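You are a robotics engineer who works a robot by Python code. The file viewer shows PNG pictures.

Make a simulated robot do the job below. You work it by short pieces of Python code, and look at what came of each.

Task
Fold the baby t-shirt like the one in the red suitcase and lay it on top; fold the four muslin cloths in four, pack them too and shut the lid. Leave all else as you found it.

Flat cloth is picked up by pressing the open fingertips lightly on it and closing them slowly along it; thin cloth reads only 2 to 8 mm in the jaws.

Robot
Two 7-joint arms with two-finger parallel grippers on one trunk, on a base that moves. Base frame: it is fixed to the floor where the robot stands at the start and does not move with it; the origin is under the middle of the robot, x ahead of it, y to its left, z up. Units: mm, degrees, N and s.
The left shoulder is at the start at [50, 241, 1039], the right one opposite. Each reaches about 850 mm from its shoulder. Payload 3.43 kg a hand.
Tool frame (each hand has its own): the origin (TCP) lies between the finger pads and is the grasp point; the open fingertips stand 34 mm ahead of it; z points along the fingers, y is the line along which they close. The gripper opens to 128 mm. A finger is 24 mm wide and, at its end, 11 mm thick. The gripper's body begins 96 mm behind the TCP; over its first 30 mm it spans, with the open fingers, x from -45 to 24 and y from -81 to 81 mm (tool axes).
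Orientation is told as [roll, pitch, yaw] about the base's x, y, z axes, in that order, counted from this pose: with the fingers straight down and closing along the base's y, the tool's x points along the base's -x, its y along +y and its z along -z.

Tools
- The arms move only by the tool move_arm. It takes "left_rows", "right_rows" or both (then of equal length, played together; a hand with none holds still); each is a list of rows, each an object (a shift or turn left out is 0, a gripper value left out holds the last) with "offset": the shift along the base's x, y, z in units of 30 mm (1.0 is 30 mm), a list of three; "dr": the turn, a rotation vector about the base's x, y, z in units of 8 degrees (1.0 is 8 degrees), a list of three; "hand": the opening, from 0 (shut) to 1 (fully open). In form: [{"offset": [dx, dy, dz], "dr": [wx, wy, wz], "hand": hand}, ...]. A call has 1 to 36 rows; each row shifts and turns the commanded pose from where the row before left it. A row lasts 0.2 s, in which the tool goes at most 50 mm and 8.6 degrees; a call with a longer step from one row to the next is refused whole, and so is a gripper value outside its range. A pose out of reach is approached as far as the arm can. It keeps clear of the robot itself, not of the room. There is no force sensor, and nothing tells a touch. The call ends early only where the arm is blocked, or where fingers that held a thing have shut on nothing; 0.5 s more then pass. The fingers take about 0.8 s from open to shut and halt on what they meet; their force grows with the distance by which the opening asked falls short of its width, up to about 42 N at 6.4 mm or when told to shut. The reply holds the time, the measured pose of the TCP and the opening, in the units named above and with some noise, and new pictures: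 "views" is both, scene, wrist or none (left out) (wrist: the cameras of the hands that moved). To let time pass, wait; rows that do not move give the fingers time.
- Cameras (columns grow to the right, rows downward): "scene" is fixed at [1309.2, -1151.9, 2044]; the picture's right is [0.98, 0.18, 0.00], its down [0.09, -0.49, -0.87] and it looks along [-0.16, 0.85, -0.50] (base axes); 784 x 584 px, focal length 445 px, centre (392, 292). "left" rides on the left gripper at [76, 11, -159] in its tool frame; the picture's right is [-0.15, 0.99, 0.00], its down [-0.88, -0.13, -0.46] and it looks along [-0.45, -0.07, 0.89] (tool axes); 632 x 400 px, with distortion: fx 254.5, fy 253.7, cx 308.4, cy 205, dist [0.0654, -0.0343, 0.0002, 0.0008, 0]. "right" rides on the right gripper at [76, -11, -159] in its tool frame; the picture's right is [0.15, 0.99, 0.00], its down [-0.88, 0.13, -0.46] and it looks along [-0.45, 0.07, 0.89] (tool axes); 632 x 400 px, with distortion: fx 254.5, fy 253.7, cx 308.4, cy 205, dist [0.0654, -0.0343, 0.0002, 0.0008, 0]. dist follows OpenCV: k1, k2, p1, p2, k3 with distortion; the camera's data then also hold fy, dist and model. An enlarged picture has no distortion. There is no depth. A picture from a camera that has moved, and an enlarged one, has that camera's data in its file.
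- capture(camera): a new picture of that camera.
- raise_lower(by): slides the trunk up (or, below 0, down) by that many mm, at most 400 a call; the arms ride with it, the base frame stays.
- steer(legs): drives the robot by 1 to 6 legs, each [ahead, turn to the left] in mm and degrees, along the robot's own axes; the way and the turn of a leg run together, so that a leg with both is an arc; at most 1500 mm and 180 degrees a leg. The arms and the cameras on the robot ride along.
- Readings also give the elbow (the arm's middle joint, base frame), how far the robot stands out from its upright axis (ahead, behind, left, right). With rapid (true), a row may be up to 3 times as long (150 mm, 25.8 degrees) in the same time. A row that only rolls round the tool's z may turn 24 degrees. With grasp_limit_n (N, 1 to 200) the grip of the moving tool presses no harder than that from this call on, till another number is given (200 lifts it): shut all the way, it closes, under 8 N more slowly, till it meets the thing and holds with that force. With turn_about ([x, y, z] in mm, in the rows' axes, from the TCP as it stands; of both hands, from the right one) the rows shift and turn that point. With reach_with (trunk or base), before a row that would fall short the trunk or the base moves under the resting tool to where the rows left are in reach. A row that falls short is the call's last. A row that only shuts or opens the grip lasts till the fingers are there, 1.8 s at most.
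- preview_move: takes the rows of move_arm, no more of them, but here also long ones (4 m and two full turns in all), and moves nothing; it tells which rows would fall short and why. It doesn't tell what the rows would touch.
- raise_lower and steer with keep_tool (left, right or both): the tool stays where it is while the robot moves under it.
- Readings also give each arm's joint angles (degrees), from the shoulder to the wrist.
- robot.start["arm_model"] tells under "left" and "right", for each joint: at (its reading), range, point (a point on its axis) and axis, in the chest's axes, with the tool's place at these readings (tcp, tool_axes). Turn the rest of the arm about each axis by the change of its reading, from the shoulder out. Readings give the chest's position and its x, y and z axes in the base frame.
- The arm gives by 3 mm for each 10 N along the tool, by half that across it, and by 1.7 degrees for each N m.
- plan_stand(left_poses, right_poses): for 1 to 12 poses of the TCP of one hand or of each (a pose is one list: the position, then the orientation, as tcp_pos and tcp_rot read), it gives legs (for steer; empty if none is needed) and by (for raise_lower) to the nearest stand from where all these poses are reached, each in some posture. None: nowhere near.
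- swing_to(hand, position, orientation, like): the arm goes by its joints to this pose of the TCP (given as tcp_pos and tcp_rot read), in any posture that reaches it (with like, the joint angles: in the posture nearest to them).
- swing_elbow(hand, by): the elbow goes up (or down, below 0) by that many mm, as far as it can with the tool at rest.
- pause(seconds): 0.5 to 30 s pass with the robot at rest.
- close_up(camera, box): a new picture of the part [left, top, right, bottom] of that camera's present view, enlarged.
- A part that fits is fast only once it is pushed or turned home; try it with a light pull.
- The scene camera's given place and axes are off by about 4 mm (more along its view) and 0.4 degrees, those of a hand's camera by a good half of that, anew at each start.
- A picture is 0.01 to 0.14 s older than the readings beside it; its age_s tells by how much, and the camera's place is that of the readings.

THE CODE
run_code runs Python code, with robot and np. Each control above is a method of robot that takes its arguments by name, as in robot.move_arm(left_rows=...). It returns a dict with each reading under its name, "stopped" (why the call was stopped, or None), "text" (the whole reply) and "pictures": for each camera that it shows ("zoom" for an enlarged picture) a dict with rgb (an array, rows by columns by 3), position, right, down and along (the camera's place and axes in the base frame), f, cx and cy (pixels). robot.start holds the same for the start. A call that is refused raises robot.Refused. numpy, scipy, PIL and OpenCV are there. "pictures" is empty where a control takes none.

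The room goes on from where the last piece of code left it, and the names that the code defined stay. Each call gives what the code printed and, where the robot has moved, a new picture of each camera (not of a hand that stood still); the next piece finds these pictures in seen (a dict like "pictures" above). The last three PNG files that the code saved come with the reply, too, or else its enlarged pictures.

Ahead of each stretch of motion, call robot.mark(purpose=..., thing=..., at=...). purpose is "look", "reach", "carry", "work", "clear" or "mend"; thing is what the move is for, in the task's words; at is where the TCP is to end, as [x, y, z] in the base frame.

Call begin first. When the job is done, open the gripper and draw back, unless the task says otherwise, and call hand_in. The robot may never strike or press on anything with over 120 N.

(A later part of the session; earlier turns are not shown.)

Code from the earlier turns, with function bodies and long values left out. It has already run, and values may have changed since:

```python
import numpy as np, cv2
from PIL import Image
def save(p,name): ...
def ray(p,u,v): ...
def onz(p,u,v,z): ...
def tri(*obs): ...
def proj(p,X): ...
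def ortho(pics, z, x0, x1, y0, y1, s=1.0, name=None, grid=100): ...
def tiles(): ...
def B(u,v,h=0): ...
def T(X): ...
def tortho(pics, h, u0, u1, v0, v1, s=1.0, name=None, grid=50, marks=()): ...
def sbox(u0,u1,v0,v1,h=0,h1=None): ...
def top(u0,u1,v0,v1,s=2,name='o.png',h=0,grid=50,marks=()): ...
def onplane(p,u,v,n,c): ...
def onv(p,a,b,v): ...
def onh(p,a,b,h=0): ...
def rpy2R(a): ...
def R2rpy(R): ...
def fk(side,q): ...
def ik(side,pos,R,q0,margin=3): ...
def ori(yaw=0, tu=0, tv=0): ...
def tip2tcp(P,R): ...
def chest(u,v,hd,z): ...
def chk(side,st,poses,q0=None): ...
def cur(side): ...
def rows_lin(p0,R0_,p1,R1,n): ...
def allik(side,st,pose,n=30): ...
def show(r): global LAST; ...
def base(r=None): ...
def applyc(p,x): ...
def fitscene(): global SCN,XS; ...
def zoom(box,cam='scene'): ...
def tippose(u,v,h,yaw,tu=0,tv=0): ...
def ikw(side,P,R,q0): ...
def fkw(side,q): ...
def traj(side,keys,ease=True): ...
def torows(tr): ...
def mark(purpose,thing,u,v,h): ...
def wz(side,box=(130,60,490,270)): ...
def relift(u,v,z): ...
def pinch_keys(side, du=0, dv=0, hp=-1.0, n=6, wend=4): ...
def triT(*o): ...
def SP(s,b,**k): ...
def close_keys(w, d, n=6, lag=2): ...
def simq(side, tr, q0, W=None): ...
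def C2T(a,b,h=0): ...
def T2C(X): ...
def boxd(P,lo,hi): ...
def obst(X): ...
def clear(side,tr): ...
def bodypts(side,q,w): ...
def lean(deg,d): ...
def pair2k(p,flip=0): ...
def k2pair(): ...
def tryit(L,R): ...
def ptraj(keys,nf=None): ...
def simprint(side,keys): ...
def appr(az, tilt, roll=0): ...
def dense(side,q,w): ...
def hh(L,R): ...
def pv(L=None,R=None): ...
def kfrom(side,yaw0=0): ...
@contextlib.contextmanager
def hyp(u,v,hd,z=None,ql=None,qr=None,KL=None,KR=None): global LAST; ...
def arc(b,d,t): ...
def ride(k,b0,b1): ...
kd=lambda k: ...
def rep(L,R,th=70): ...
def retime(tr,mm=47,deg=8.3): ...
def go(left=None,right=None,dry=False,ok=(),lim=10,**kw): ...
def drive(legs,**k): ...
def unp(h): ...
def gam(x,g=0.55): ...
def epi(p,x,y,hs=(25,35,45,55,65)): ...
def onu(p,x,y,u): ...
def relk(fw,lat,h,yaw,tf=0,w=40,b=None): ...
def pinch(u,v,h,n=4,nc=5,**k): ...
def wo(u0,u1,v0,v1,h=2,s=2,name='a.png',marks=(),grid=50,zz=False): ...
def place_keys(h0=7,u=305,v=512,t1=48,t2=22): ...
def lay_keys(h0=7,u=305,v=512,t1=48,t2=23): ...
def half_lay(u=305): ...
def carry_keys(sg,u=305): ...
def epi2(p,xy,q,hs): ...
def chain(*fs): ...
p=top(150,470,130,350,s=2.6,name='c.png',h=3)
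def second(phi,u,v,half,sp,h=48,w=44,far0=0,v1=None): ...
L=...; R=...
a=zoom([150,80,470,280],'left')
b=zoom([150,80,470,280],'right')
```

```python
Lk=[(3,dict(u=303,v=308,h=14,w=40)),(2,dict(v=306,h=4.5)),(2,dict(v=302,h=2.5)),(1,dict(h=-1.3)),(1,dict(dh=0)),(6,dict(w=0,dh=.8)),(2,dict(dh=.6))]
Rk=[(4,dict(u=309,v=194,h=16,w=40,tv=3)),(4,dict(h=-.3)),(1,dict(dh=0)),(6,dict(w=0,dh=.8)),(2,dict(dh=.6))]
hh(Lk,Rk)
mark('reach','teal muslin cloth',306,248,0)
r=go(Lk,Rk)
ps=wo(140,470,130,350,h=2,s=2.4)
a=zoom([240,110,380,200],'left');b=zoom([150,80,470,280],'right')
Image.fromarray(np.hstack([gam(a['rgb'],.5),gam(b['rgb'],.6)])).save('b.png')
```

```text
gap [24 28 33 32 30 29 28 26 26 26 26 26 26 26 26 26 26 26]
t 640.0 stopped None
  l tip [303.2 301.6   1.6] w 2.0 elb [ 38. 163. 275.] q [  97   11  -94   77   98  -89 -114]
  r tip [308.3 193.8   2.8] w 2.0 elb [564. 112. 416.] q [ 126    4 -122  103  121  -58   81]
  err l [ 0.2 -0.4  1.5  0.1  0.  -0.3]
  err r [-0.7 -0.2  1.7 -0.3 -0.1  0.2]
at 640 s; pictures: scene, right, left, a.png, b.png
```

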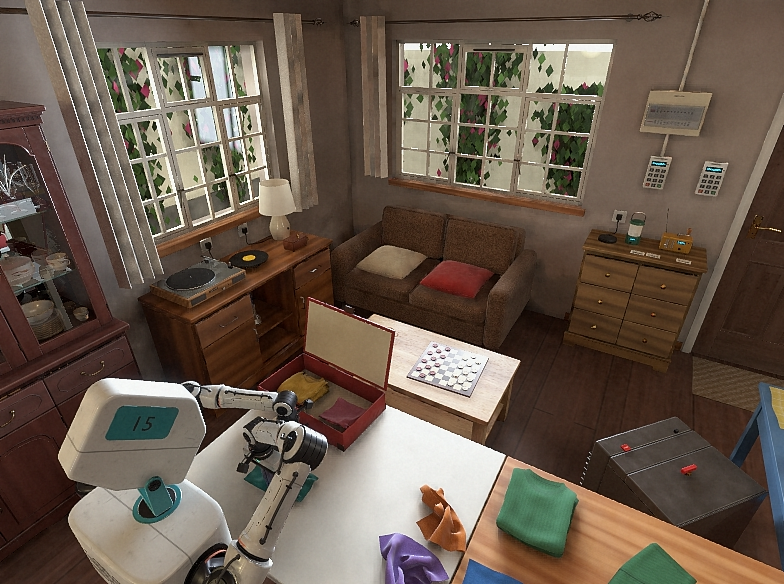

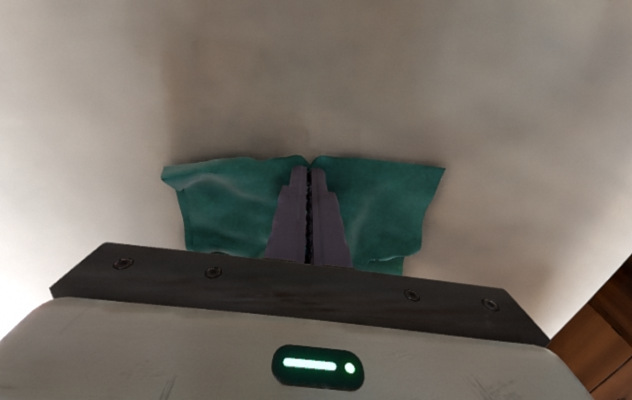

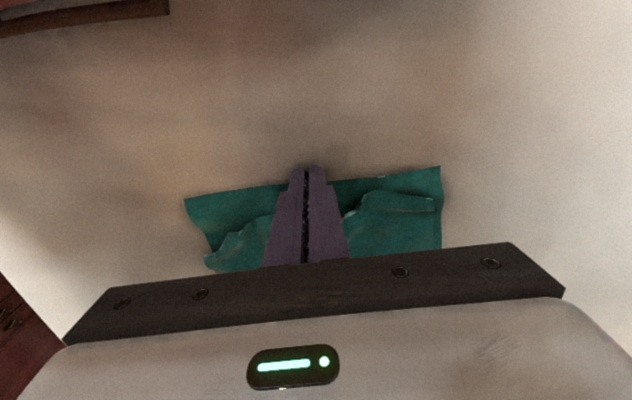

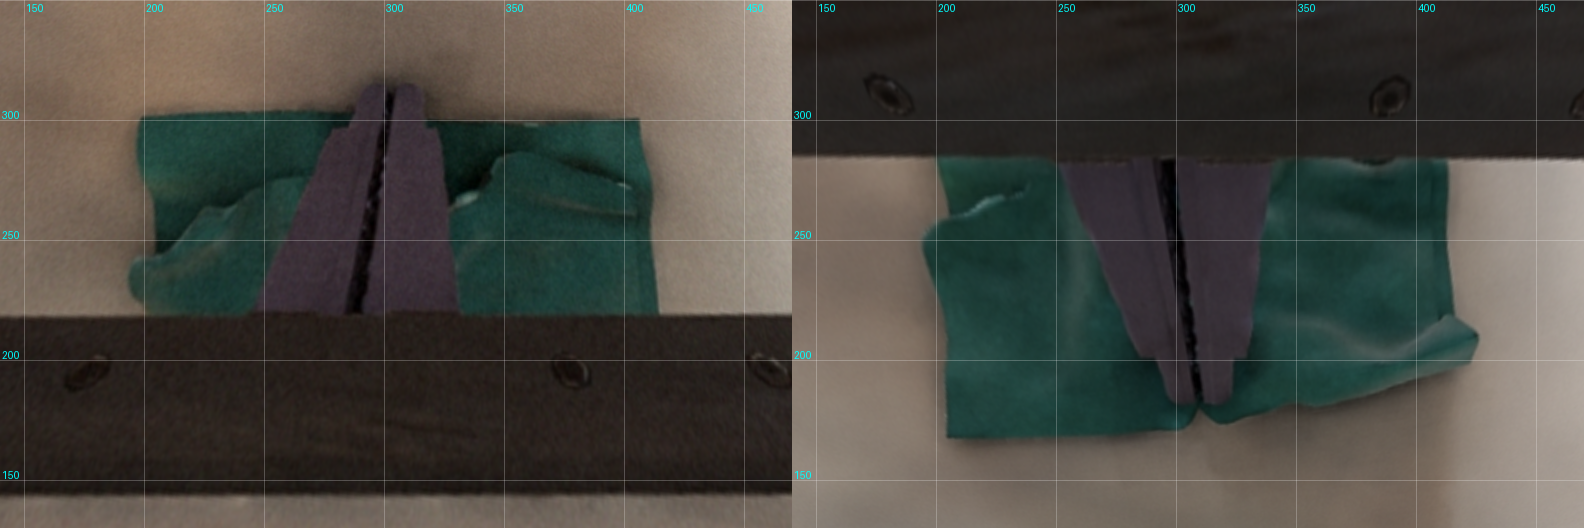

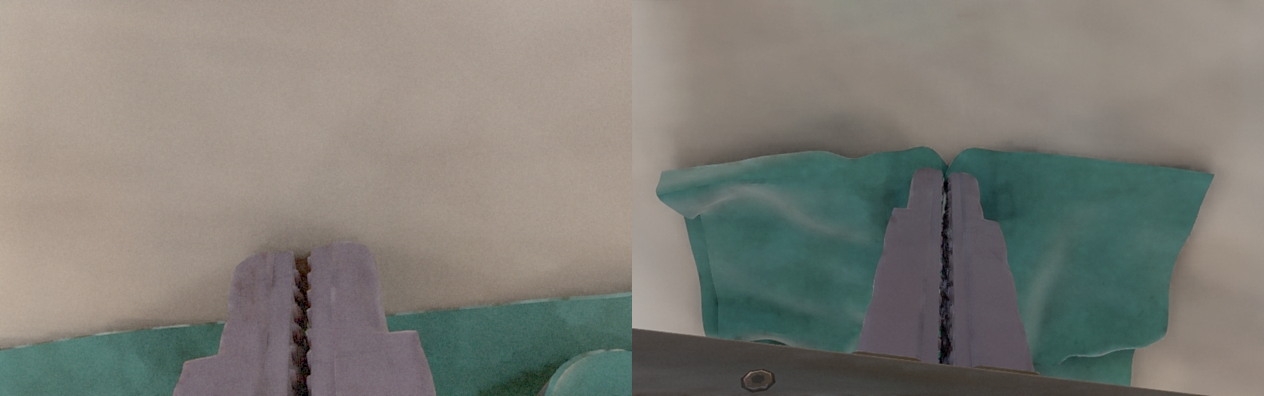

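```python
print(k2pair())
L,R=ptraj(carry_keys(+1,308)+lay_keys(16,u=308,v=511))
rep(L,R)
LL,RR=L,R
mark('carry','teal muslin cloth',306,511,30)
r=go(LL[:7],RR[:7])
a=zoom([180,60,440,240],'left');b=zoom([180,60,440,240],'right')
Image.fromarray(np.hstack([gam(a['rgb'],.6),gam(b['rgb'],.6)])).save('b.png')
p=zoom([235,420,325,500]);Image.fromarray(gam(p['rgb'],.8)).save('c.png')
```

```text
[306.  248.    0.6  93.2  54.1   1.5   0.1   0. ]
left {'wall': (23, 'finger', 35), 'handle': (39, 'finger', 35), 'lid': (69, 'finger', 23)} err 0 minq2 -1 [105.   7. -96.  48.  91. -78. -52.] [ 59. 156. 320.] [252. 498. 115.  -4.   3.  23.  16.]
right {'wall': (23, 'finger', 35), 'lid': (69, 'finger', 23)} err 0 minq2 -8 [ 110.    0. -108.   44.  101.  -75.  -44.] [544. 148. 341.] [360. 492. 115. 176.  -0.  23.  16.]
gap [26 26 26 25 25 25 25 25 25 25 25 25 25 25 24 24 24 24 24 24 24 24 24 24
 24 24 24 24 24 24 24 24 25 25 25 25 25 25 25 25 25 25]
t 641.7 stopped None
  l tip [281.2 321.5 134.1] w 1.7 elb [ 34. 149. 339.] q [ 109   12  -89   68  106 -100  -96]
  r tip [331.1 224.7 134.8] w 2.0 elb [602.  94. 435.] q [ 131   11 -109   91  127  -82   44]
  err l [-0.3  0.  -0.8 -0.1 -0.2  0.2]
  err r [ 0.3 -0.5 -0.4 -0.2 -0.1  0. ]
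at 643 s; pictures: scene, right, left, b.png, c.png
```

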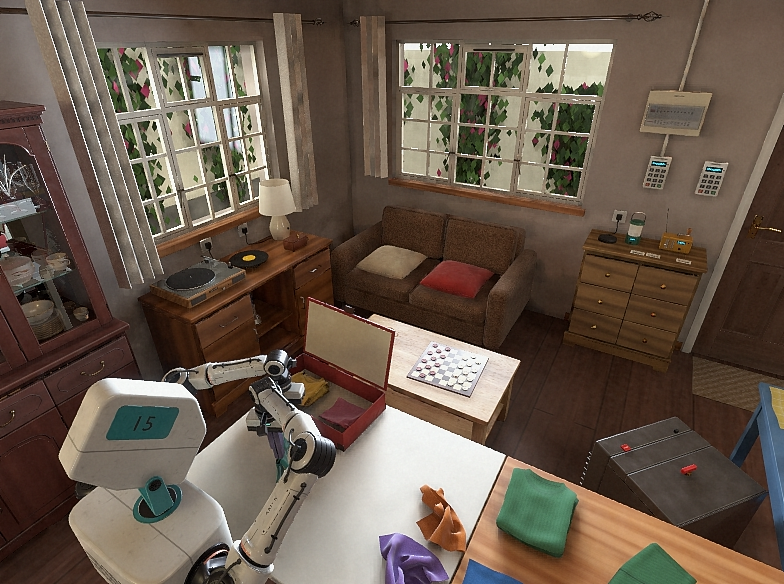

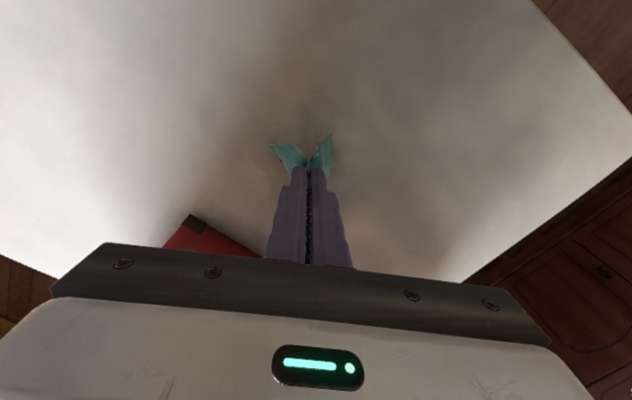

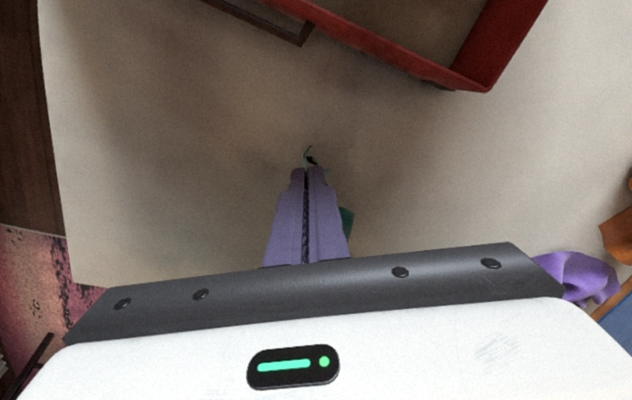

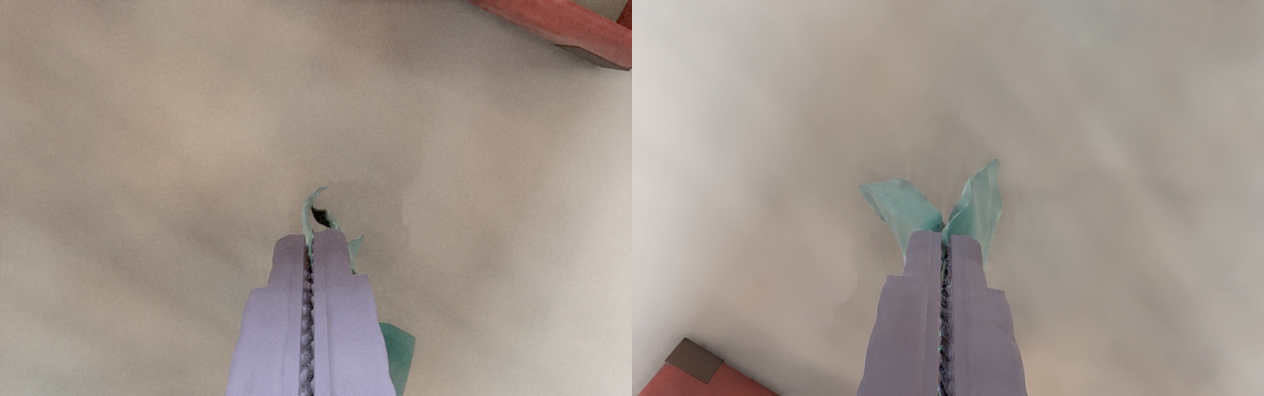

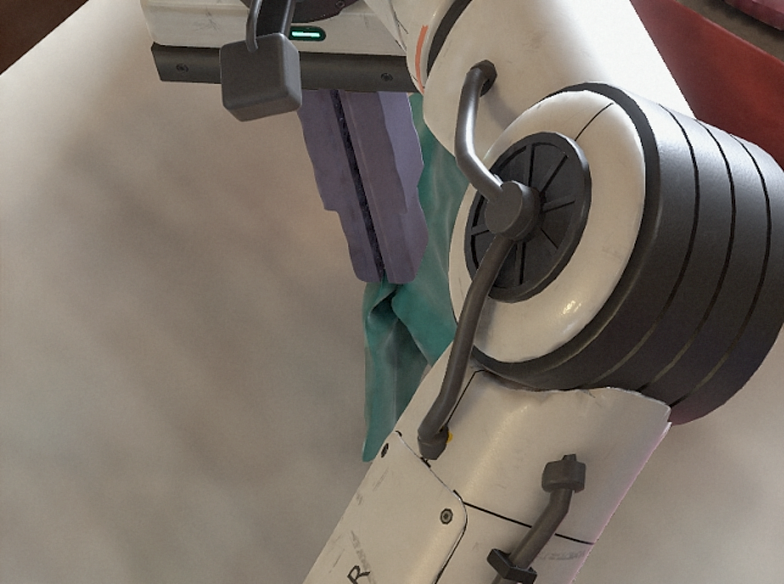

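```python
r=go(LL[6:20],RR[6:20])
a=zoom([200,70,440,260],'left');b=zoom([220,90,460,280],'right')
Image.fromarray(np.hstack([gam(a['rgb'],.6),gam(b['rgb'],.6)])).save('b.png')
p=zoom([295,360,395,440]);Image.fromarray(gam(p['rgb'],.8)).save('c.png')
```

```text
t 646.4 stopped None
  l tip [256.4 589.2 194. ] w 1.7 elb [ 79. 154. 330.] q [107   4 -95  40  80 -63 -53]
  r tip [365.5 582.2 194.4] w 2.0 elb [523. 145. 348.] q [ 112   -4 -110   35   91  -62  -44]
  err l [-0.6 -0.1 -2.   0.1 -0.  -0. ]
  err r [ 0.6 -0.5 -1.6 -0.1 -0.1 -0.1]
at 648 s; pictures: scene, right, left, b.png, c.png
```

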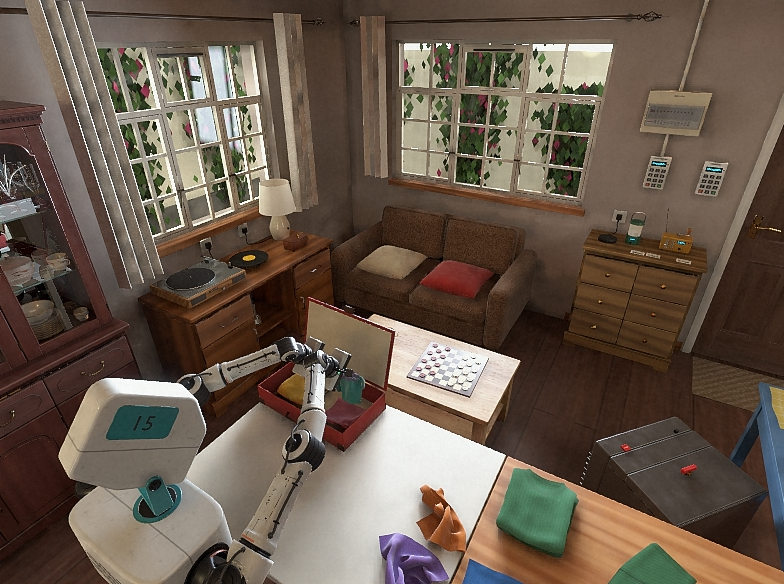

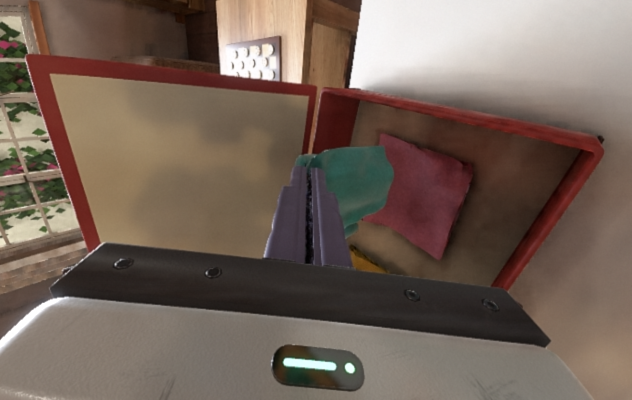

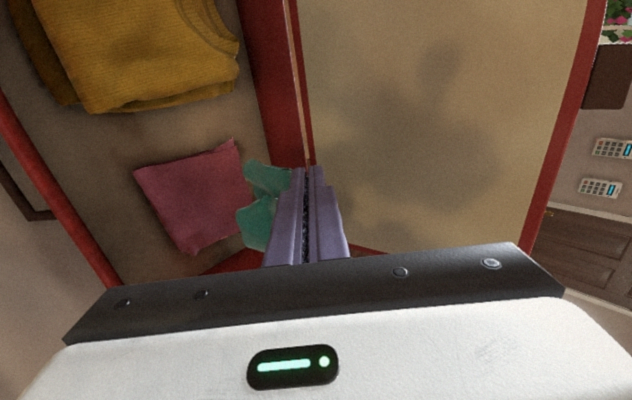

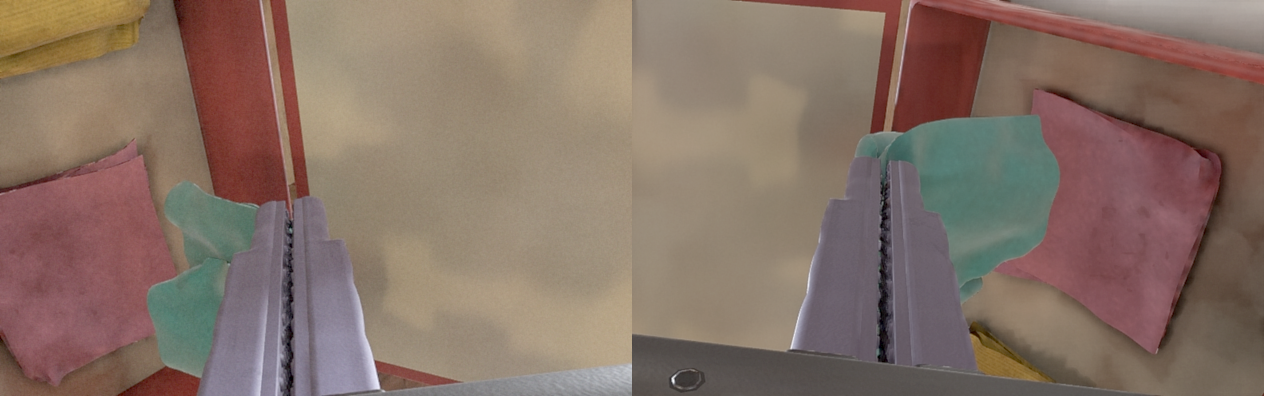

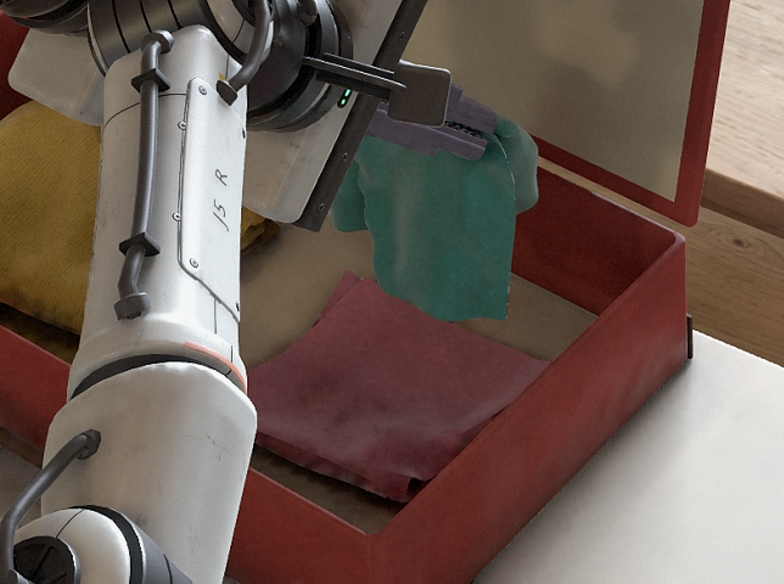

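```python
print('near outer bottom right',triT((p,507,320),(b,406,116)))
print('near outer bottom left',triT((p,378,283),(a,160,367)))
print('near outer bottom left alt',triT((p,378,283),(a,150,295)))
print('inner left',triT((p,334,228),(a,185,182)),triT((p,334,228),(a,167,210)))
a2=zoom([215,140,315,270],'left');Image.fromarray(gam(a2['rgb'],.6)).resize((1264,792),Image.BICUBIC).save('a.png')
b2=zoom([285,130,405,245],'right');Image.fromarray(gam(b2['rgb'],.6)).resize((1264,792),Image.BICUBIC).save('b.png')
p2=zoom([328,368,376,408]);Image.fromarray(gam(p2['rgb'],.6)).save('c.png')
```

```text
near outer bottom right (array([381.9, 582.7,  78.8]), [0.1, 0.1])
near outer bottom left (array([333.5, 546.8, 112.6]), [3.3, 3.3])
near outer bottom left alt (array([312.2, 570.1,  81.2]), [1.1, 1.1])
inner left (array([260.8, 608.5,  72.5]), [8.8, 8.8]) (array([269.3, 593. ,  82.8]), [3.6, 3.6])
at 648 s; pictures: a.png, b.png, c.png
```

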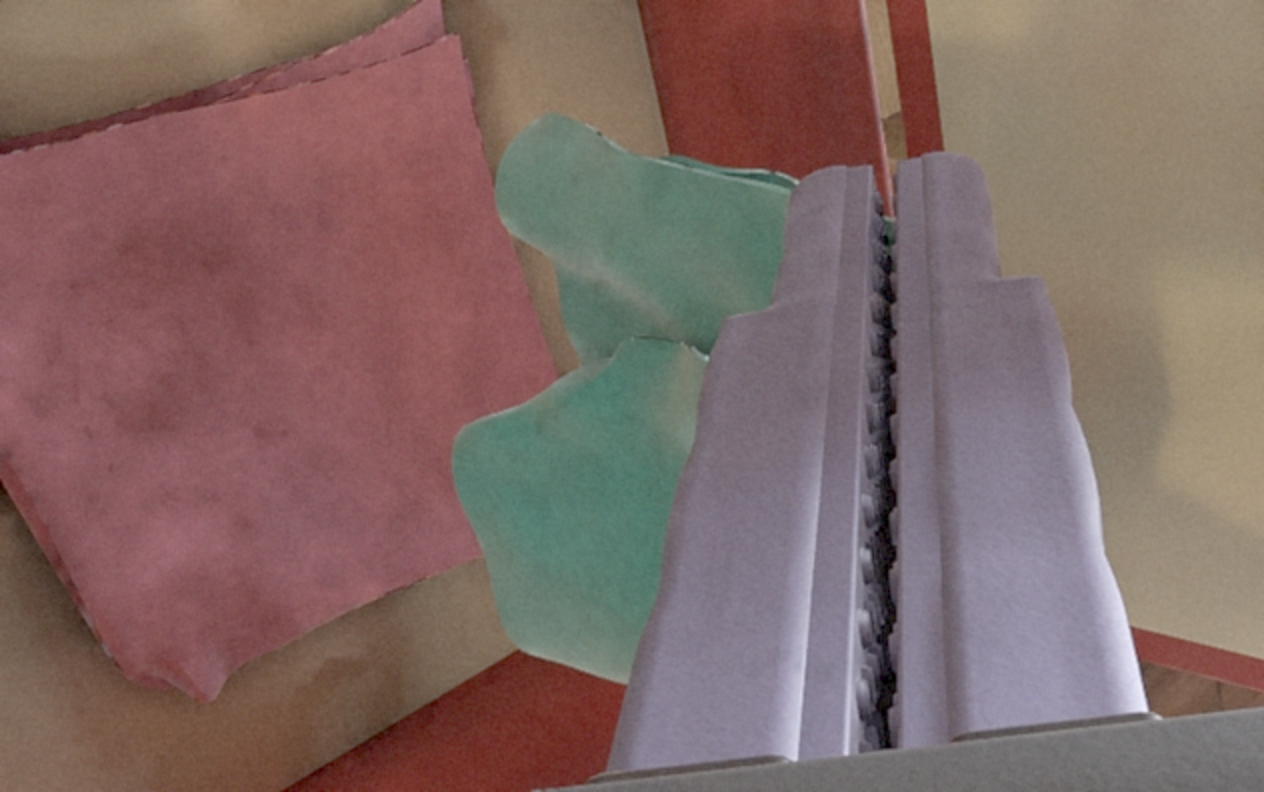

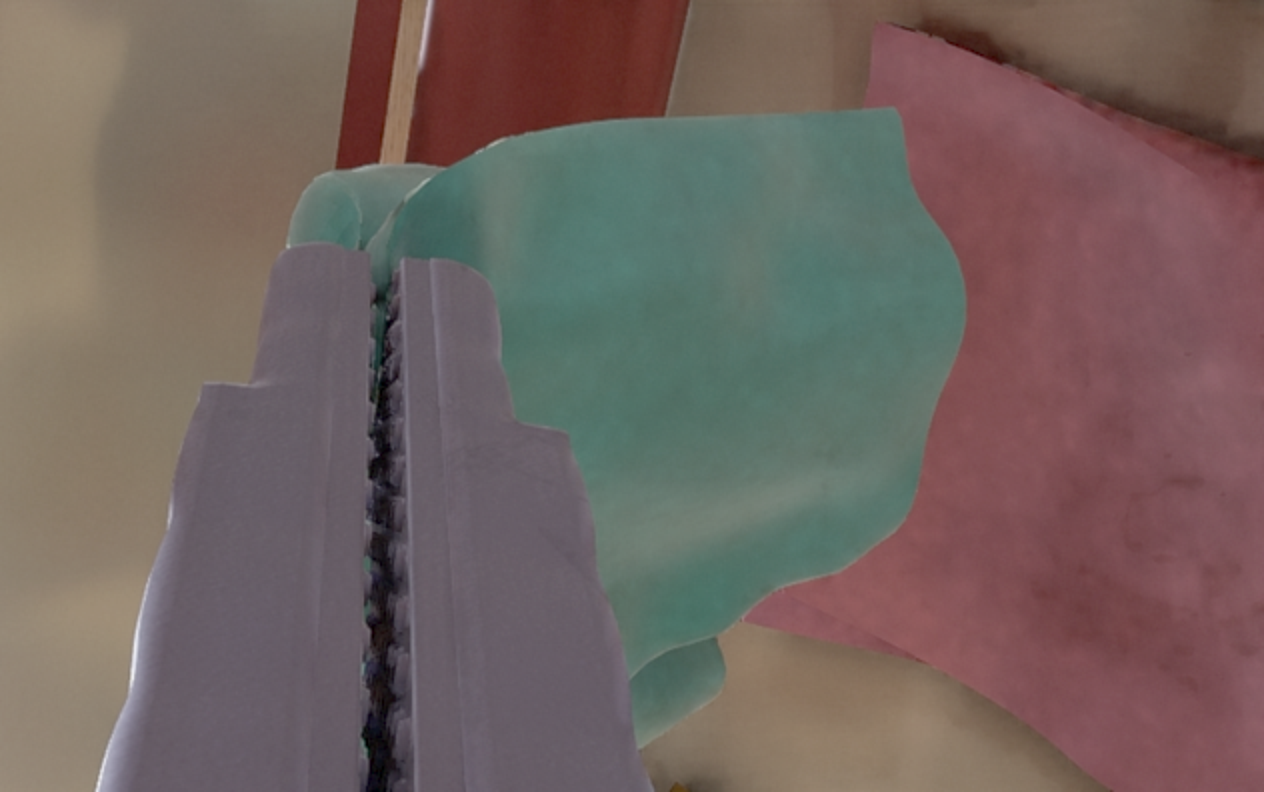

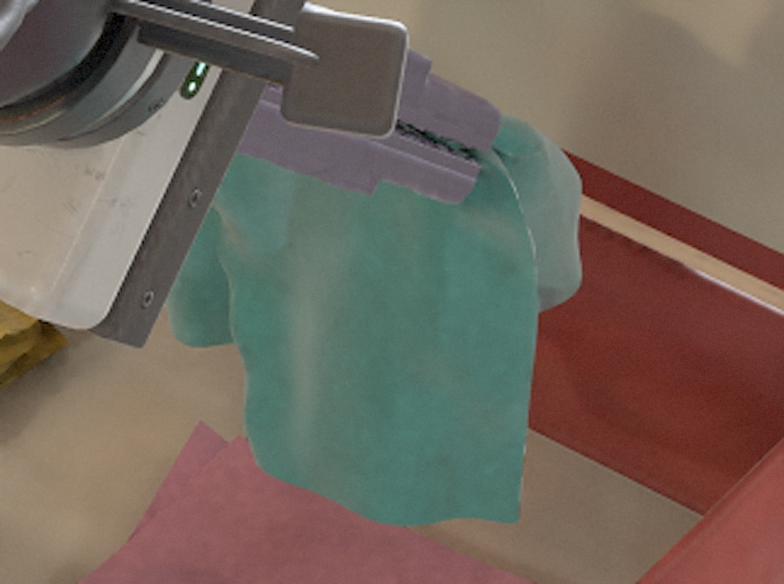

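```python
r=go(LL[19:],RR[19:])
ps=wo(160,440,440,700,h=22,s=2.6)
a=zoom([250,60,500,260],'left');b=zoom([130,60,380,260],'right')
Image.fromarray(np.hstack([gam(a['rgb'],.6),gam(b['rgb'],.6)])).save('b.png')
p=zoom([310,385,390,445]);Image.fromarray(gam(p['rgb'],.7)).save('c.png')
```

```text
left clearance {'wall': (23, 'finger', 16), 'handle': (39, 'finger', 16)} end q [105.   7. -94.  48.  89. -79. -52.] elb [ 58. 157. 317.] ikerr 0
right clearance {'wall': (23, 'finger', 16)} end q [ 110.    1. -107.   45.  100.  -76.  -43.] elb [545. 150. 340.] ikerr 0
t 653.2 stopped None
  l tip [251.3 497.  113.9] w 15.7 elb [ 57. 157. 317.] q [105   8 -94  49  90 -79 -52]
  r tip [360.1 492.  114.6] w 15.9 elb [544. 150. 339.] q [ 110    0 -107   44  100  -76  -44]
  err l [-0.7 -1.3 -1.1  0.1 -0.  -0.1]
  err r [ 0.1  0.3 -0.4 -0.  -0.  -0.1]
at 653 s; pictures: scene, right, left, a.png, b.png, c.png
```

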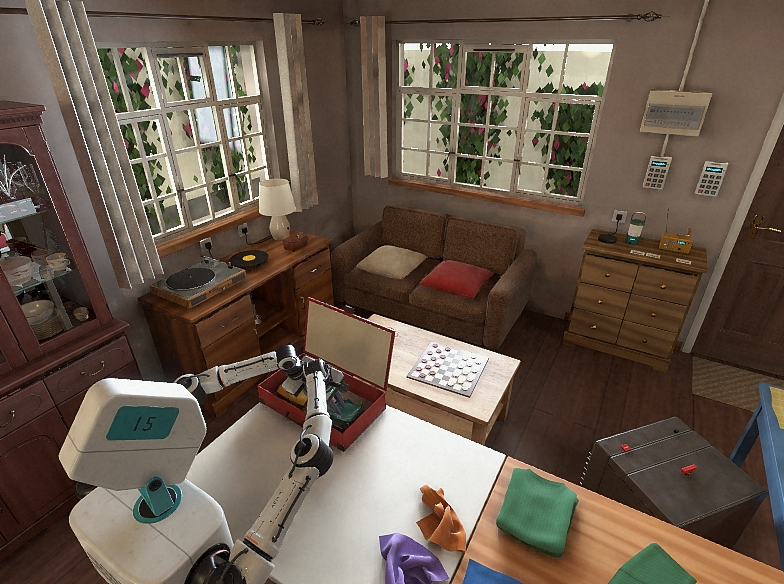

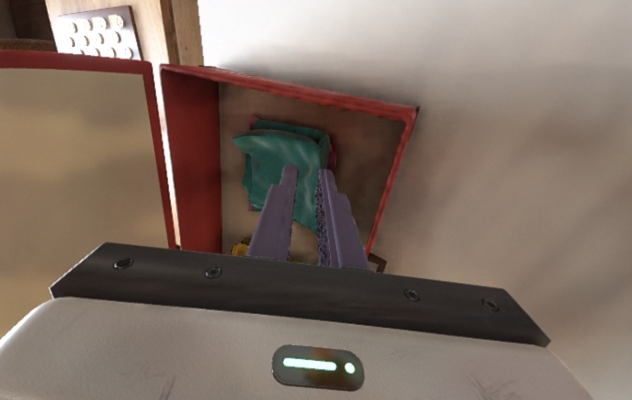

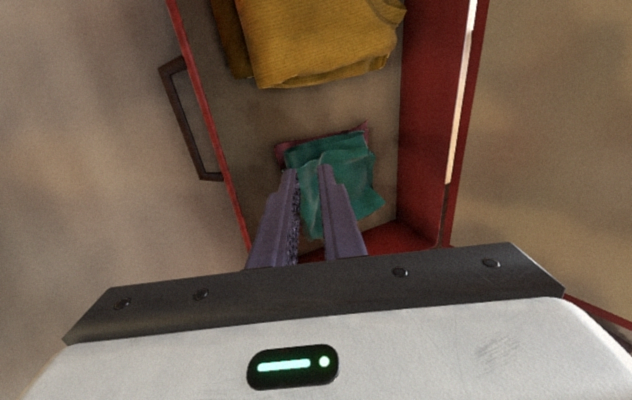

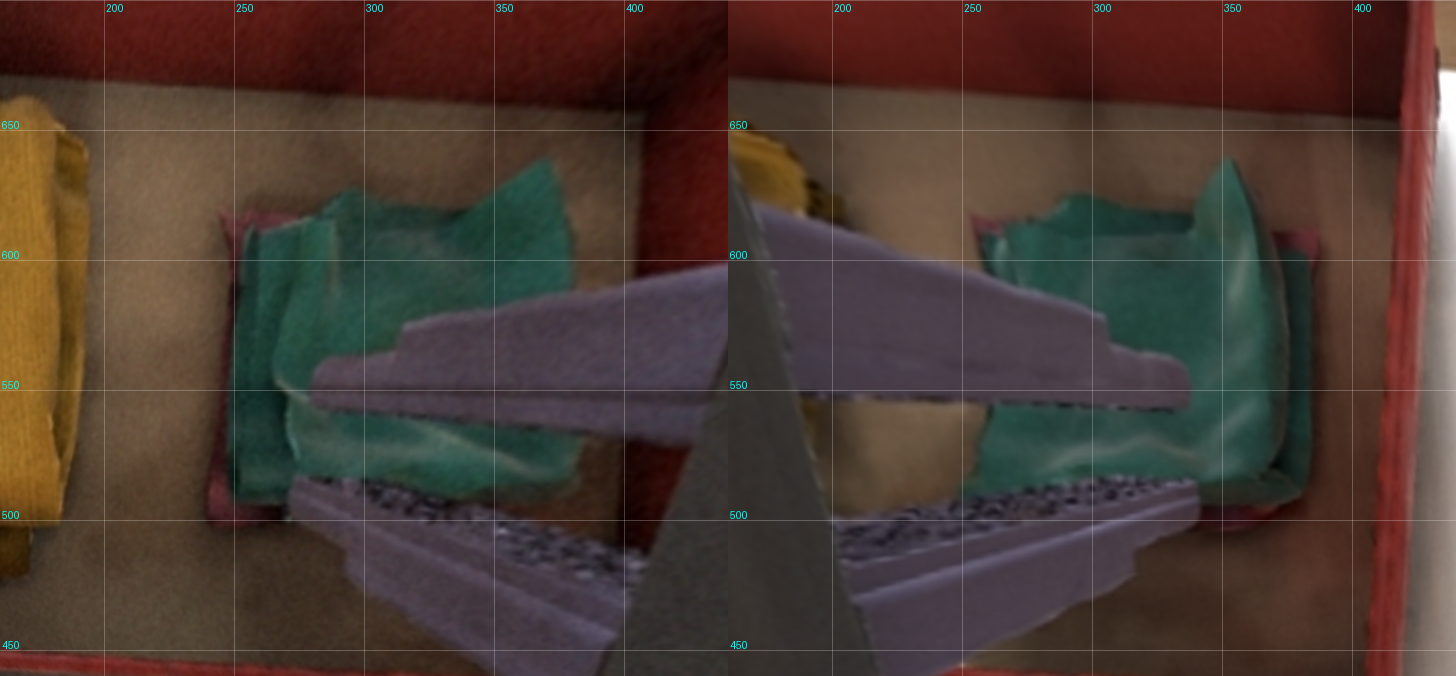

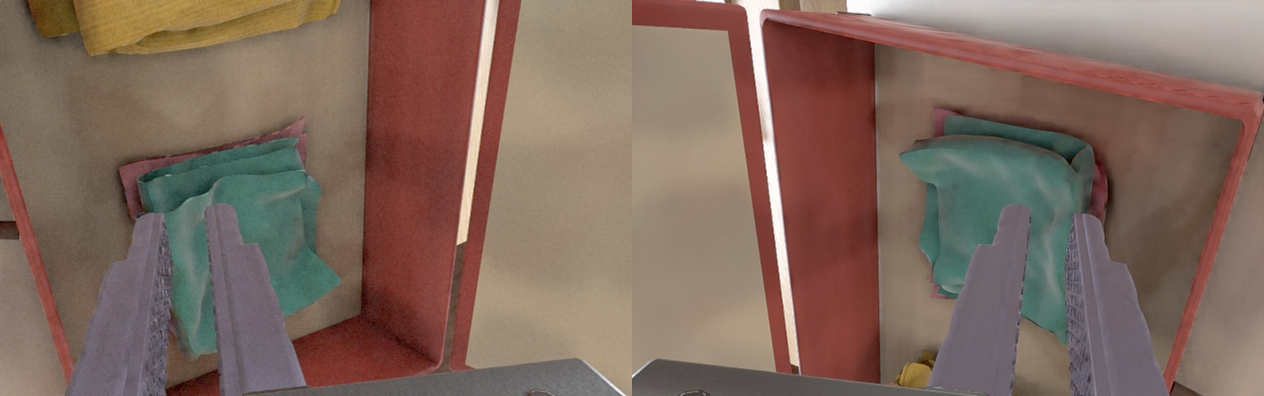

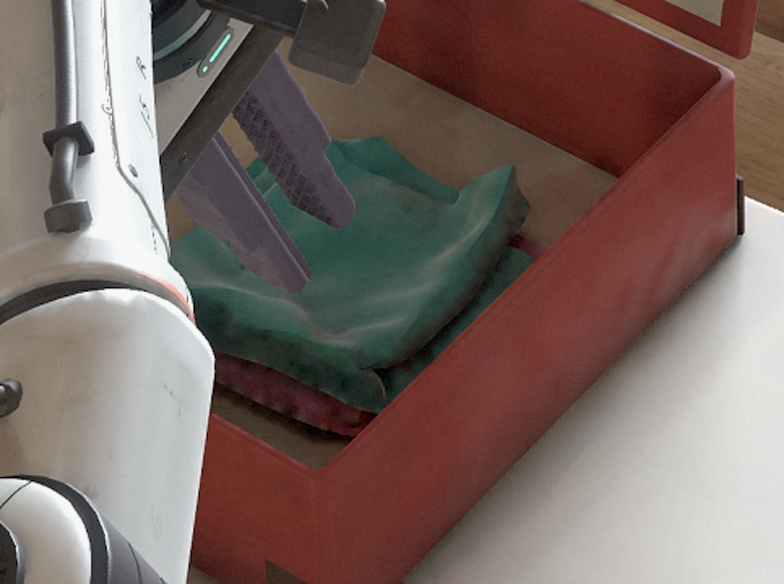

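```python
p=top(640,960,30,500,s=2,name='a.png',h=5)
pz=zoom([368,520,460,584]);Image.fromarray(gam(pz['rgb'],.7)).save('b.png')
po=zoom([400,475,490,560]);Image.fromarray(gam(po['rgb'],.7)).save('c.png')
```

```text
at 653 s; pictures: a.png, b.png, c.png
```

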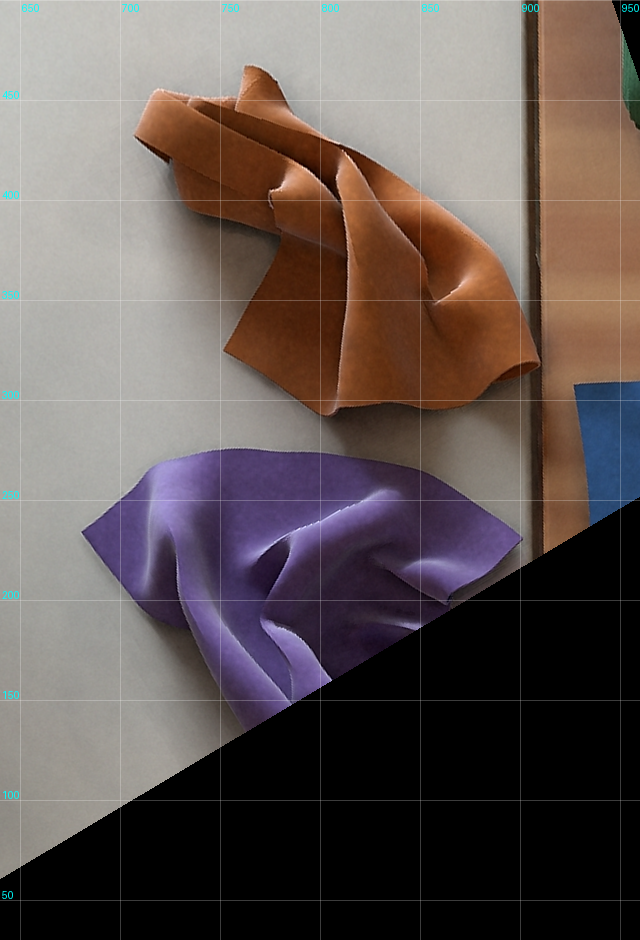

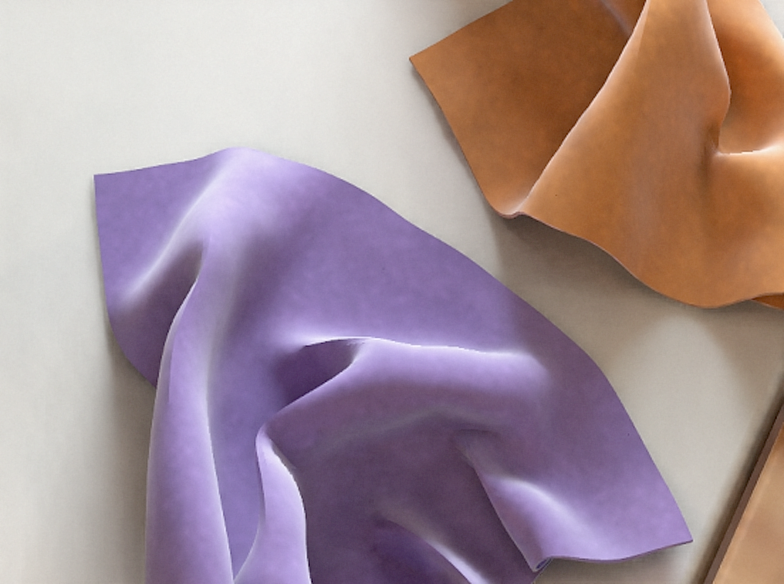

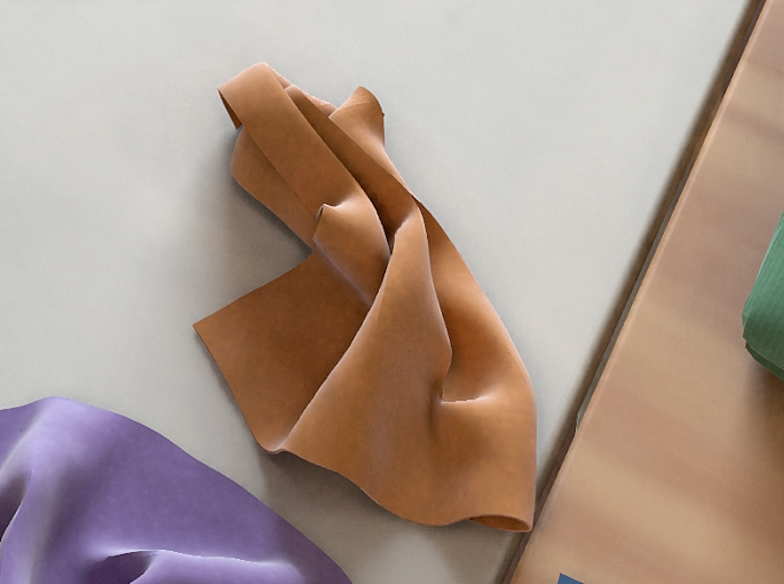

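```python
Rk=[(3,dict(u=400,v=440,h=135,tv=16)),(10,dict(u=690,v=245,h=60,yaw=180,tu=0,tv=0,w=4)),(2,dict(u=702,v=236,h=35))]
Lk=[(3,dict(u=252,v=445,h=135,tv=18)),(8,dict(u=265,v=262,h=75,yaw=25,tu=4,tv=0,w=30))]
L=traj('left',Lk);R=traj('right',Rk);rep(L,R)
mark('reach','purple muslin cloth',702,236,35)
r=go(L,R)
pr=robot.capture(camera='right')['pictures']['right'];tortho(pr,2,640,940,40,340,2.6,'a.png')
```

```text
left {'wall': (37, 'finger', 2)} err 0 minq2 7 [106.  23. -92.  92. 106. -90.   4.] [-27. 139. 319.] [265. 262.  75.  25.   4.   0.  30.]
right {'wall': (37, 'finger', 1)} err 0 minq2 1 [ 119.   69. -114.  103.  101.  -91.  -58.] [844. -29. 294.] [702. 236.  35. 180.   0.   0.   4.]
gap [ 25  32  47  65  85 111 141 174 208 241 273 300 321 334 342 345]
left clearance {'wall': (37, 'finger', 2)} end q [106.  23. -92.  92. 106. -90.   4.] elb [-27. 139. 319.] ikerr 0
right clearance {'wall': (37, 'finger', 1)} end q [ 119.   69. -114.  103.  101.  -91.  -58.] elb [844. -29. 294.] ikerr 0
t 656.6 stopped None
  l tip [263.8 261.3  73.8] w 29.6 elb [-27. 137. 325.] q [107  24 -94  92 108 -89   4]
  r tip [701.5 235.5  33.8] w 4.9 elb [843. -29. 297.] q [ 120   69 -116  103  101  -90  -58]
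  err l [-1.2 -0.7 -1.2  0.   0.1 -0.3]
  err r [-0.5 -0.5 -1.2 -0.1 -0.2 -0.1]
at 657 s; pictures: scene, right, left, a.png
```

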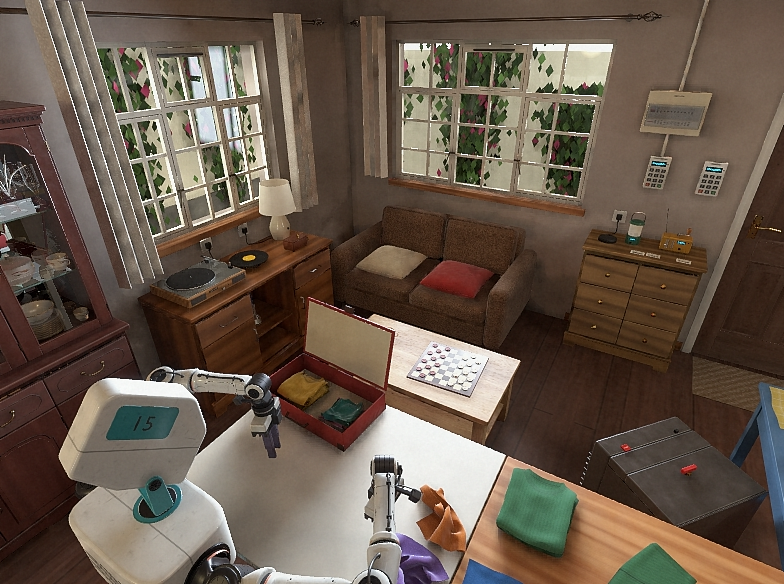

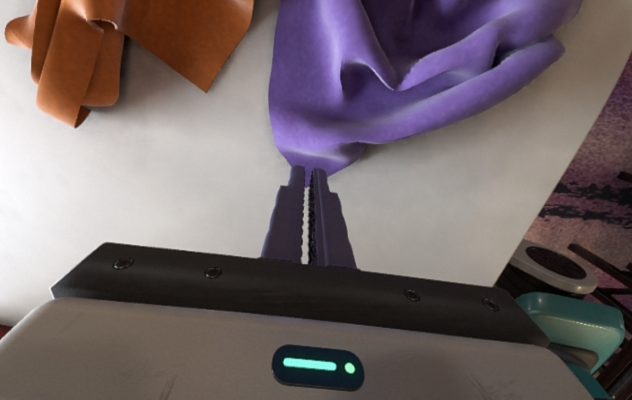

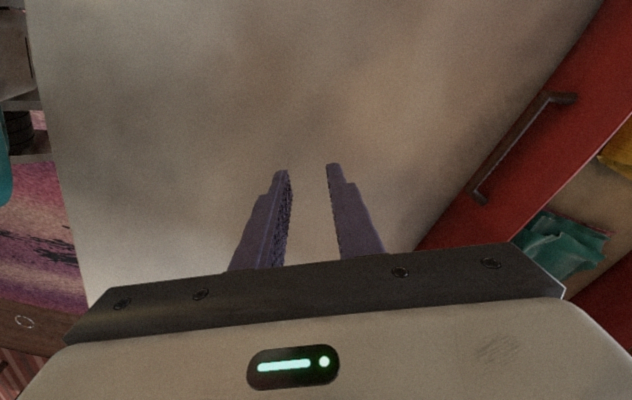

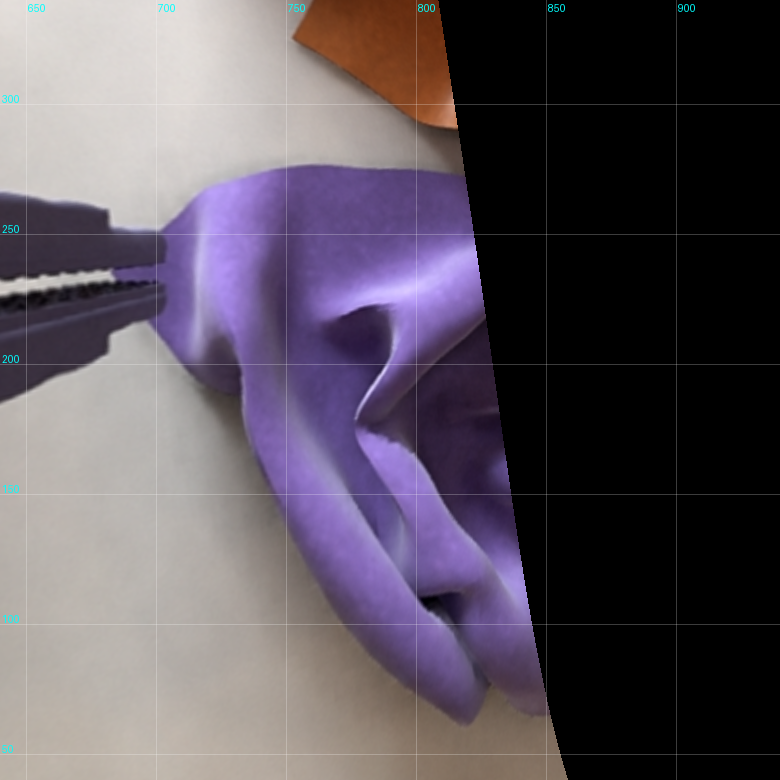

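```python
mark('carry','purple muslin cloth',420,250,0)
Rk=[(3,dict(u=701,h=6)),(2,dict(h=-0.3)),(1,dict(dh=0)),(3,dict(u=660,v=239)),(8,dict(u=450,v=250)),(2,dict(u=425,v=251)),(2,dict(h=22,u=424)),(3,dict(u=470,v=256,h=75,w=14)),(5,dict(u=600,v=262,h=60,yaw=160,w=30))]
Lk=[(17,dict(dh=0)),(3,dict(u=272)),(9,dict(u=410,v=252,h=48,yaw=35,tu=3))]
L=traj('left',Lk);R=traj('right',Rk);rep(L,R)
r=go(L,R)
ps=wo(330,720,60,360,h=2,s=2)
```

```text
left {} err 0 minq2 -2 [105.  -2. -96.  73. 107. -86.  20.] [111. 155. 320.] [410. 252.  48.  35.   3.   0.  30.]
right {} err 0 minq2 28 [ 120.   53. -113.  101.  107.  -88.  -26.] [797.  34. 333.] [600. 262.  60. 160.   0.   0.  30.]
gap [345 345 345 346 346 346 346 339 324 306 285 260 231 201 171 143 119 100
  83  72  67  58  53  52  52  56  66  75  79  81]
t 662.9 stopped None
  l tip [409.2 251.2  46.9] w 29.6 elb [110. 156. 319.] q [105  -2 -96  74 107 -86  20]
  r tip [600.2 262.5  58.7] w 29.6 elb [798.  34. 334.] q [ 120   53 -113  101  108  -88  -26]
  err l [-0.8 -0.8 -1.1 -0.2  0.  -0.3]
  err r [ 0.2  0.5 -1.3  0.1 -0.3  0. ]
at 663 s; pictures: scene, right, left, a.png
```

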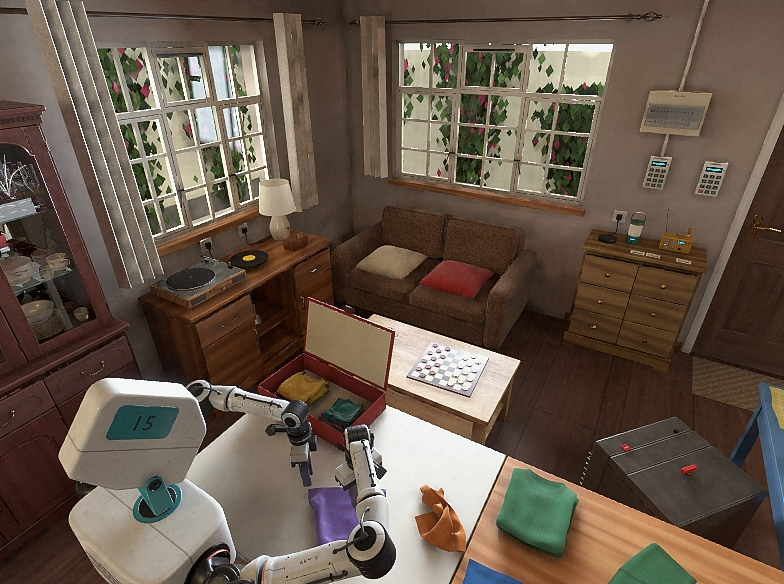

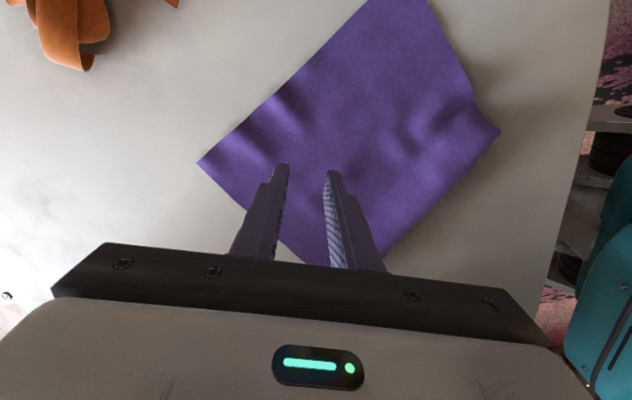

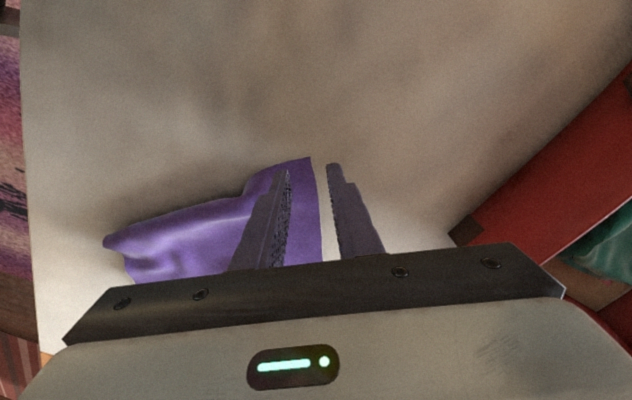

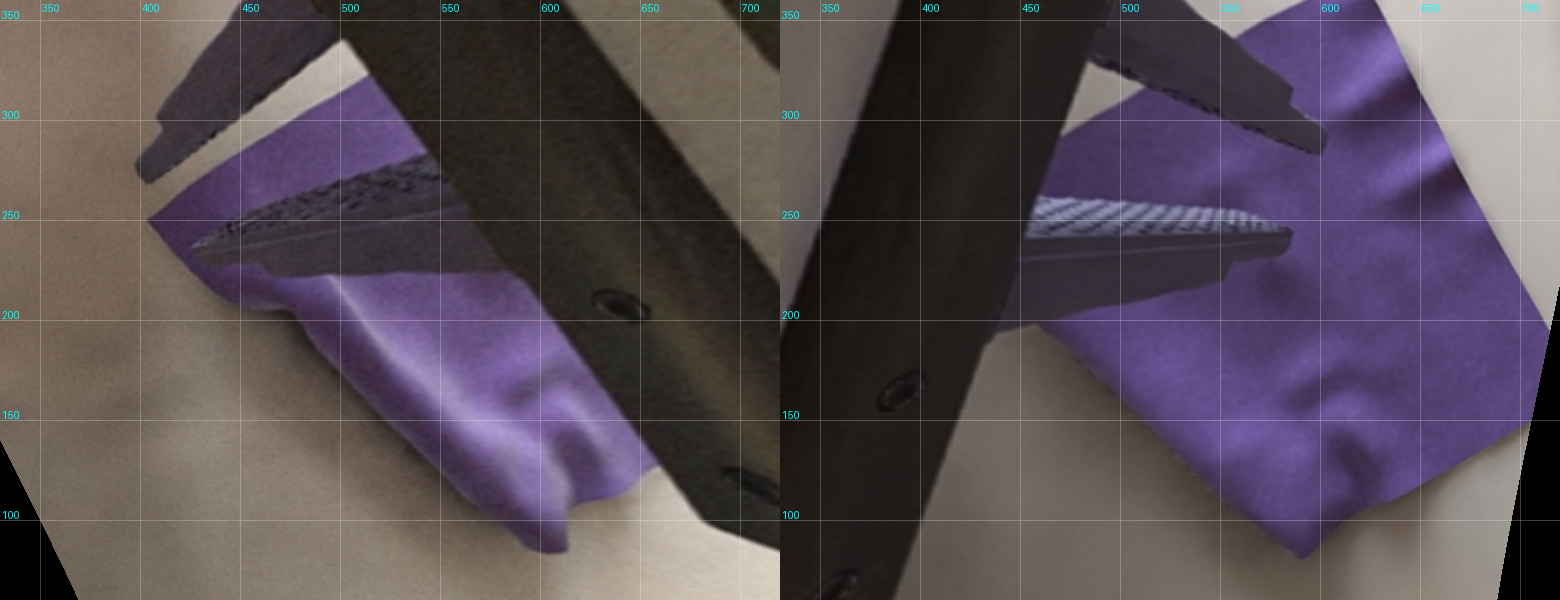

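```python
pl,pr=ps
cL=onh(pl,310.5,157.3,1);cR=onh(pr,196.5,162.5,1);print(cL,cR)
e=(cR-cL)[:2];print(np.linalg.norm(e));e/=np.linalg.norm(e);n=np.array([e[1],-e[0]]);ang=np.degrees(np.arctan2(e[1],e[0]))
a=cL[:2]+17*e+19*n;b=cR[:2]-17*e+19*n;print(a,b,ang)
tortho(pl,1,370,500,190,310,5,'a.png',marks=[cL,a]);tortho(pr,1,560,690,290,410,5,'b.png',marks=[cR,b])
Lk=pinch(*a,-1.6,n=5,yaw=ang,tu=0,tv=0,w=31);Rk=pinch(*b,-1.6,n=5,yaw=ang+180,w=31)
rep(traj('left',Lk),traj('right',Rk))
```

```text
[404.4 250.8   1. ] [620.4 373.6   1. ]
248.564192831961
[428.5 242.7] [615.1 348.7] 29.619657366549202
left {} err 0 minq2 -8 [101.  -8. -99.  70. 104. -84.  16.] [142. 156. 296.] [429. 243.  -1.  30.   0.   0.   0.]
right {} err 0 minq2 43 [ 107.   43. -111.   79.  104.  -83.  -87.] [759.  87. 302.] [615. 349.  -1. 210.   0.   0.   0.]
gap [ 81  91  98 108 119 124 125 125 125 125 125 125 125 125 125 125]
at 663 s; pictures: a.png, b.png
```

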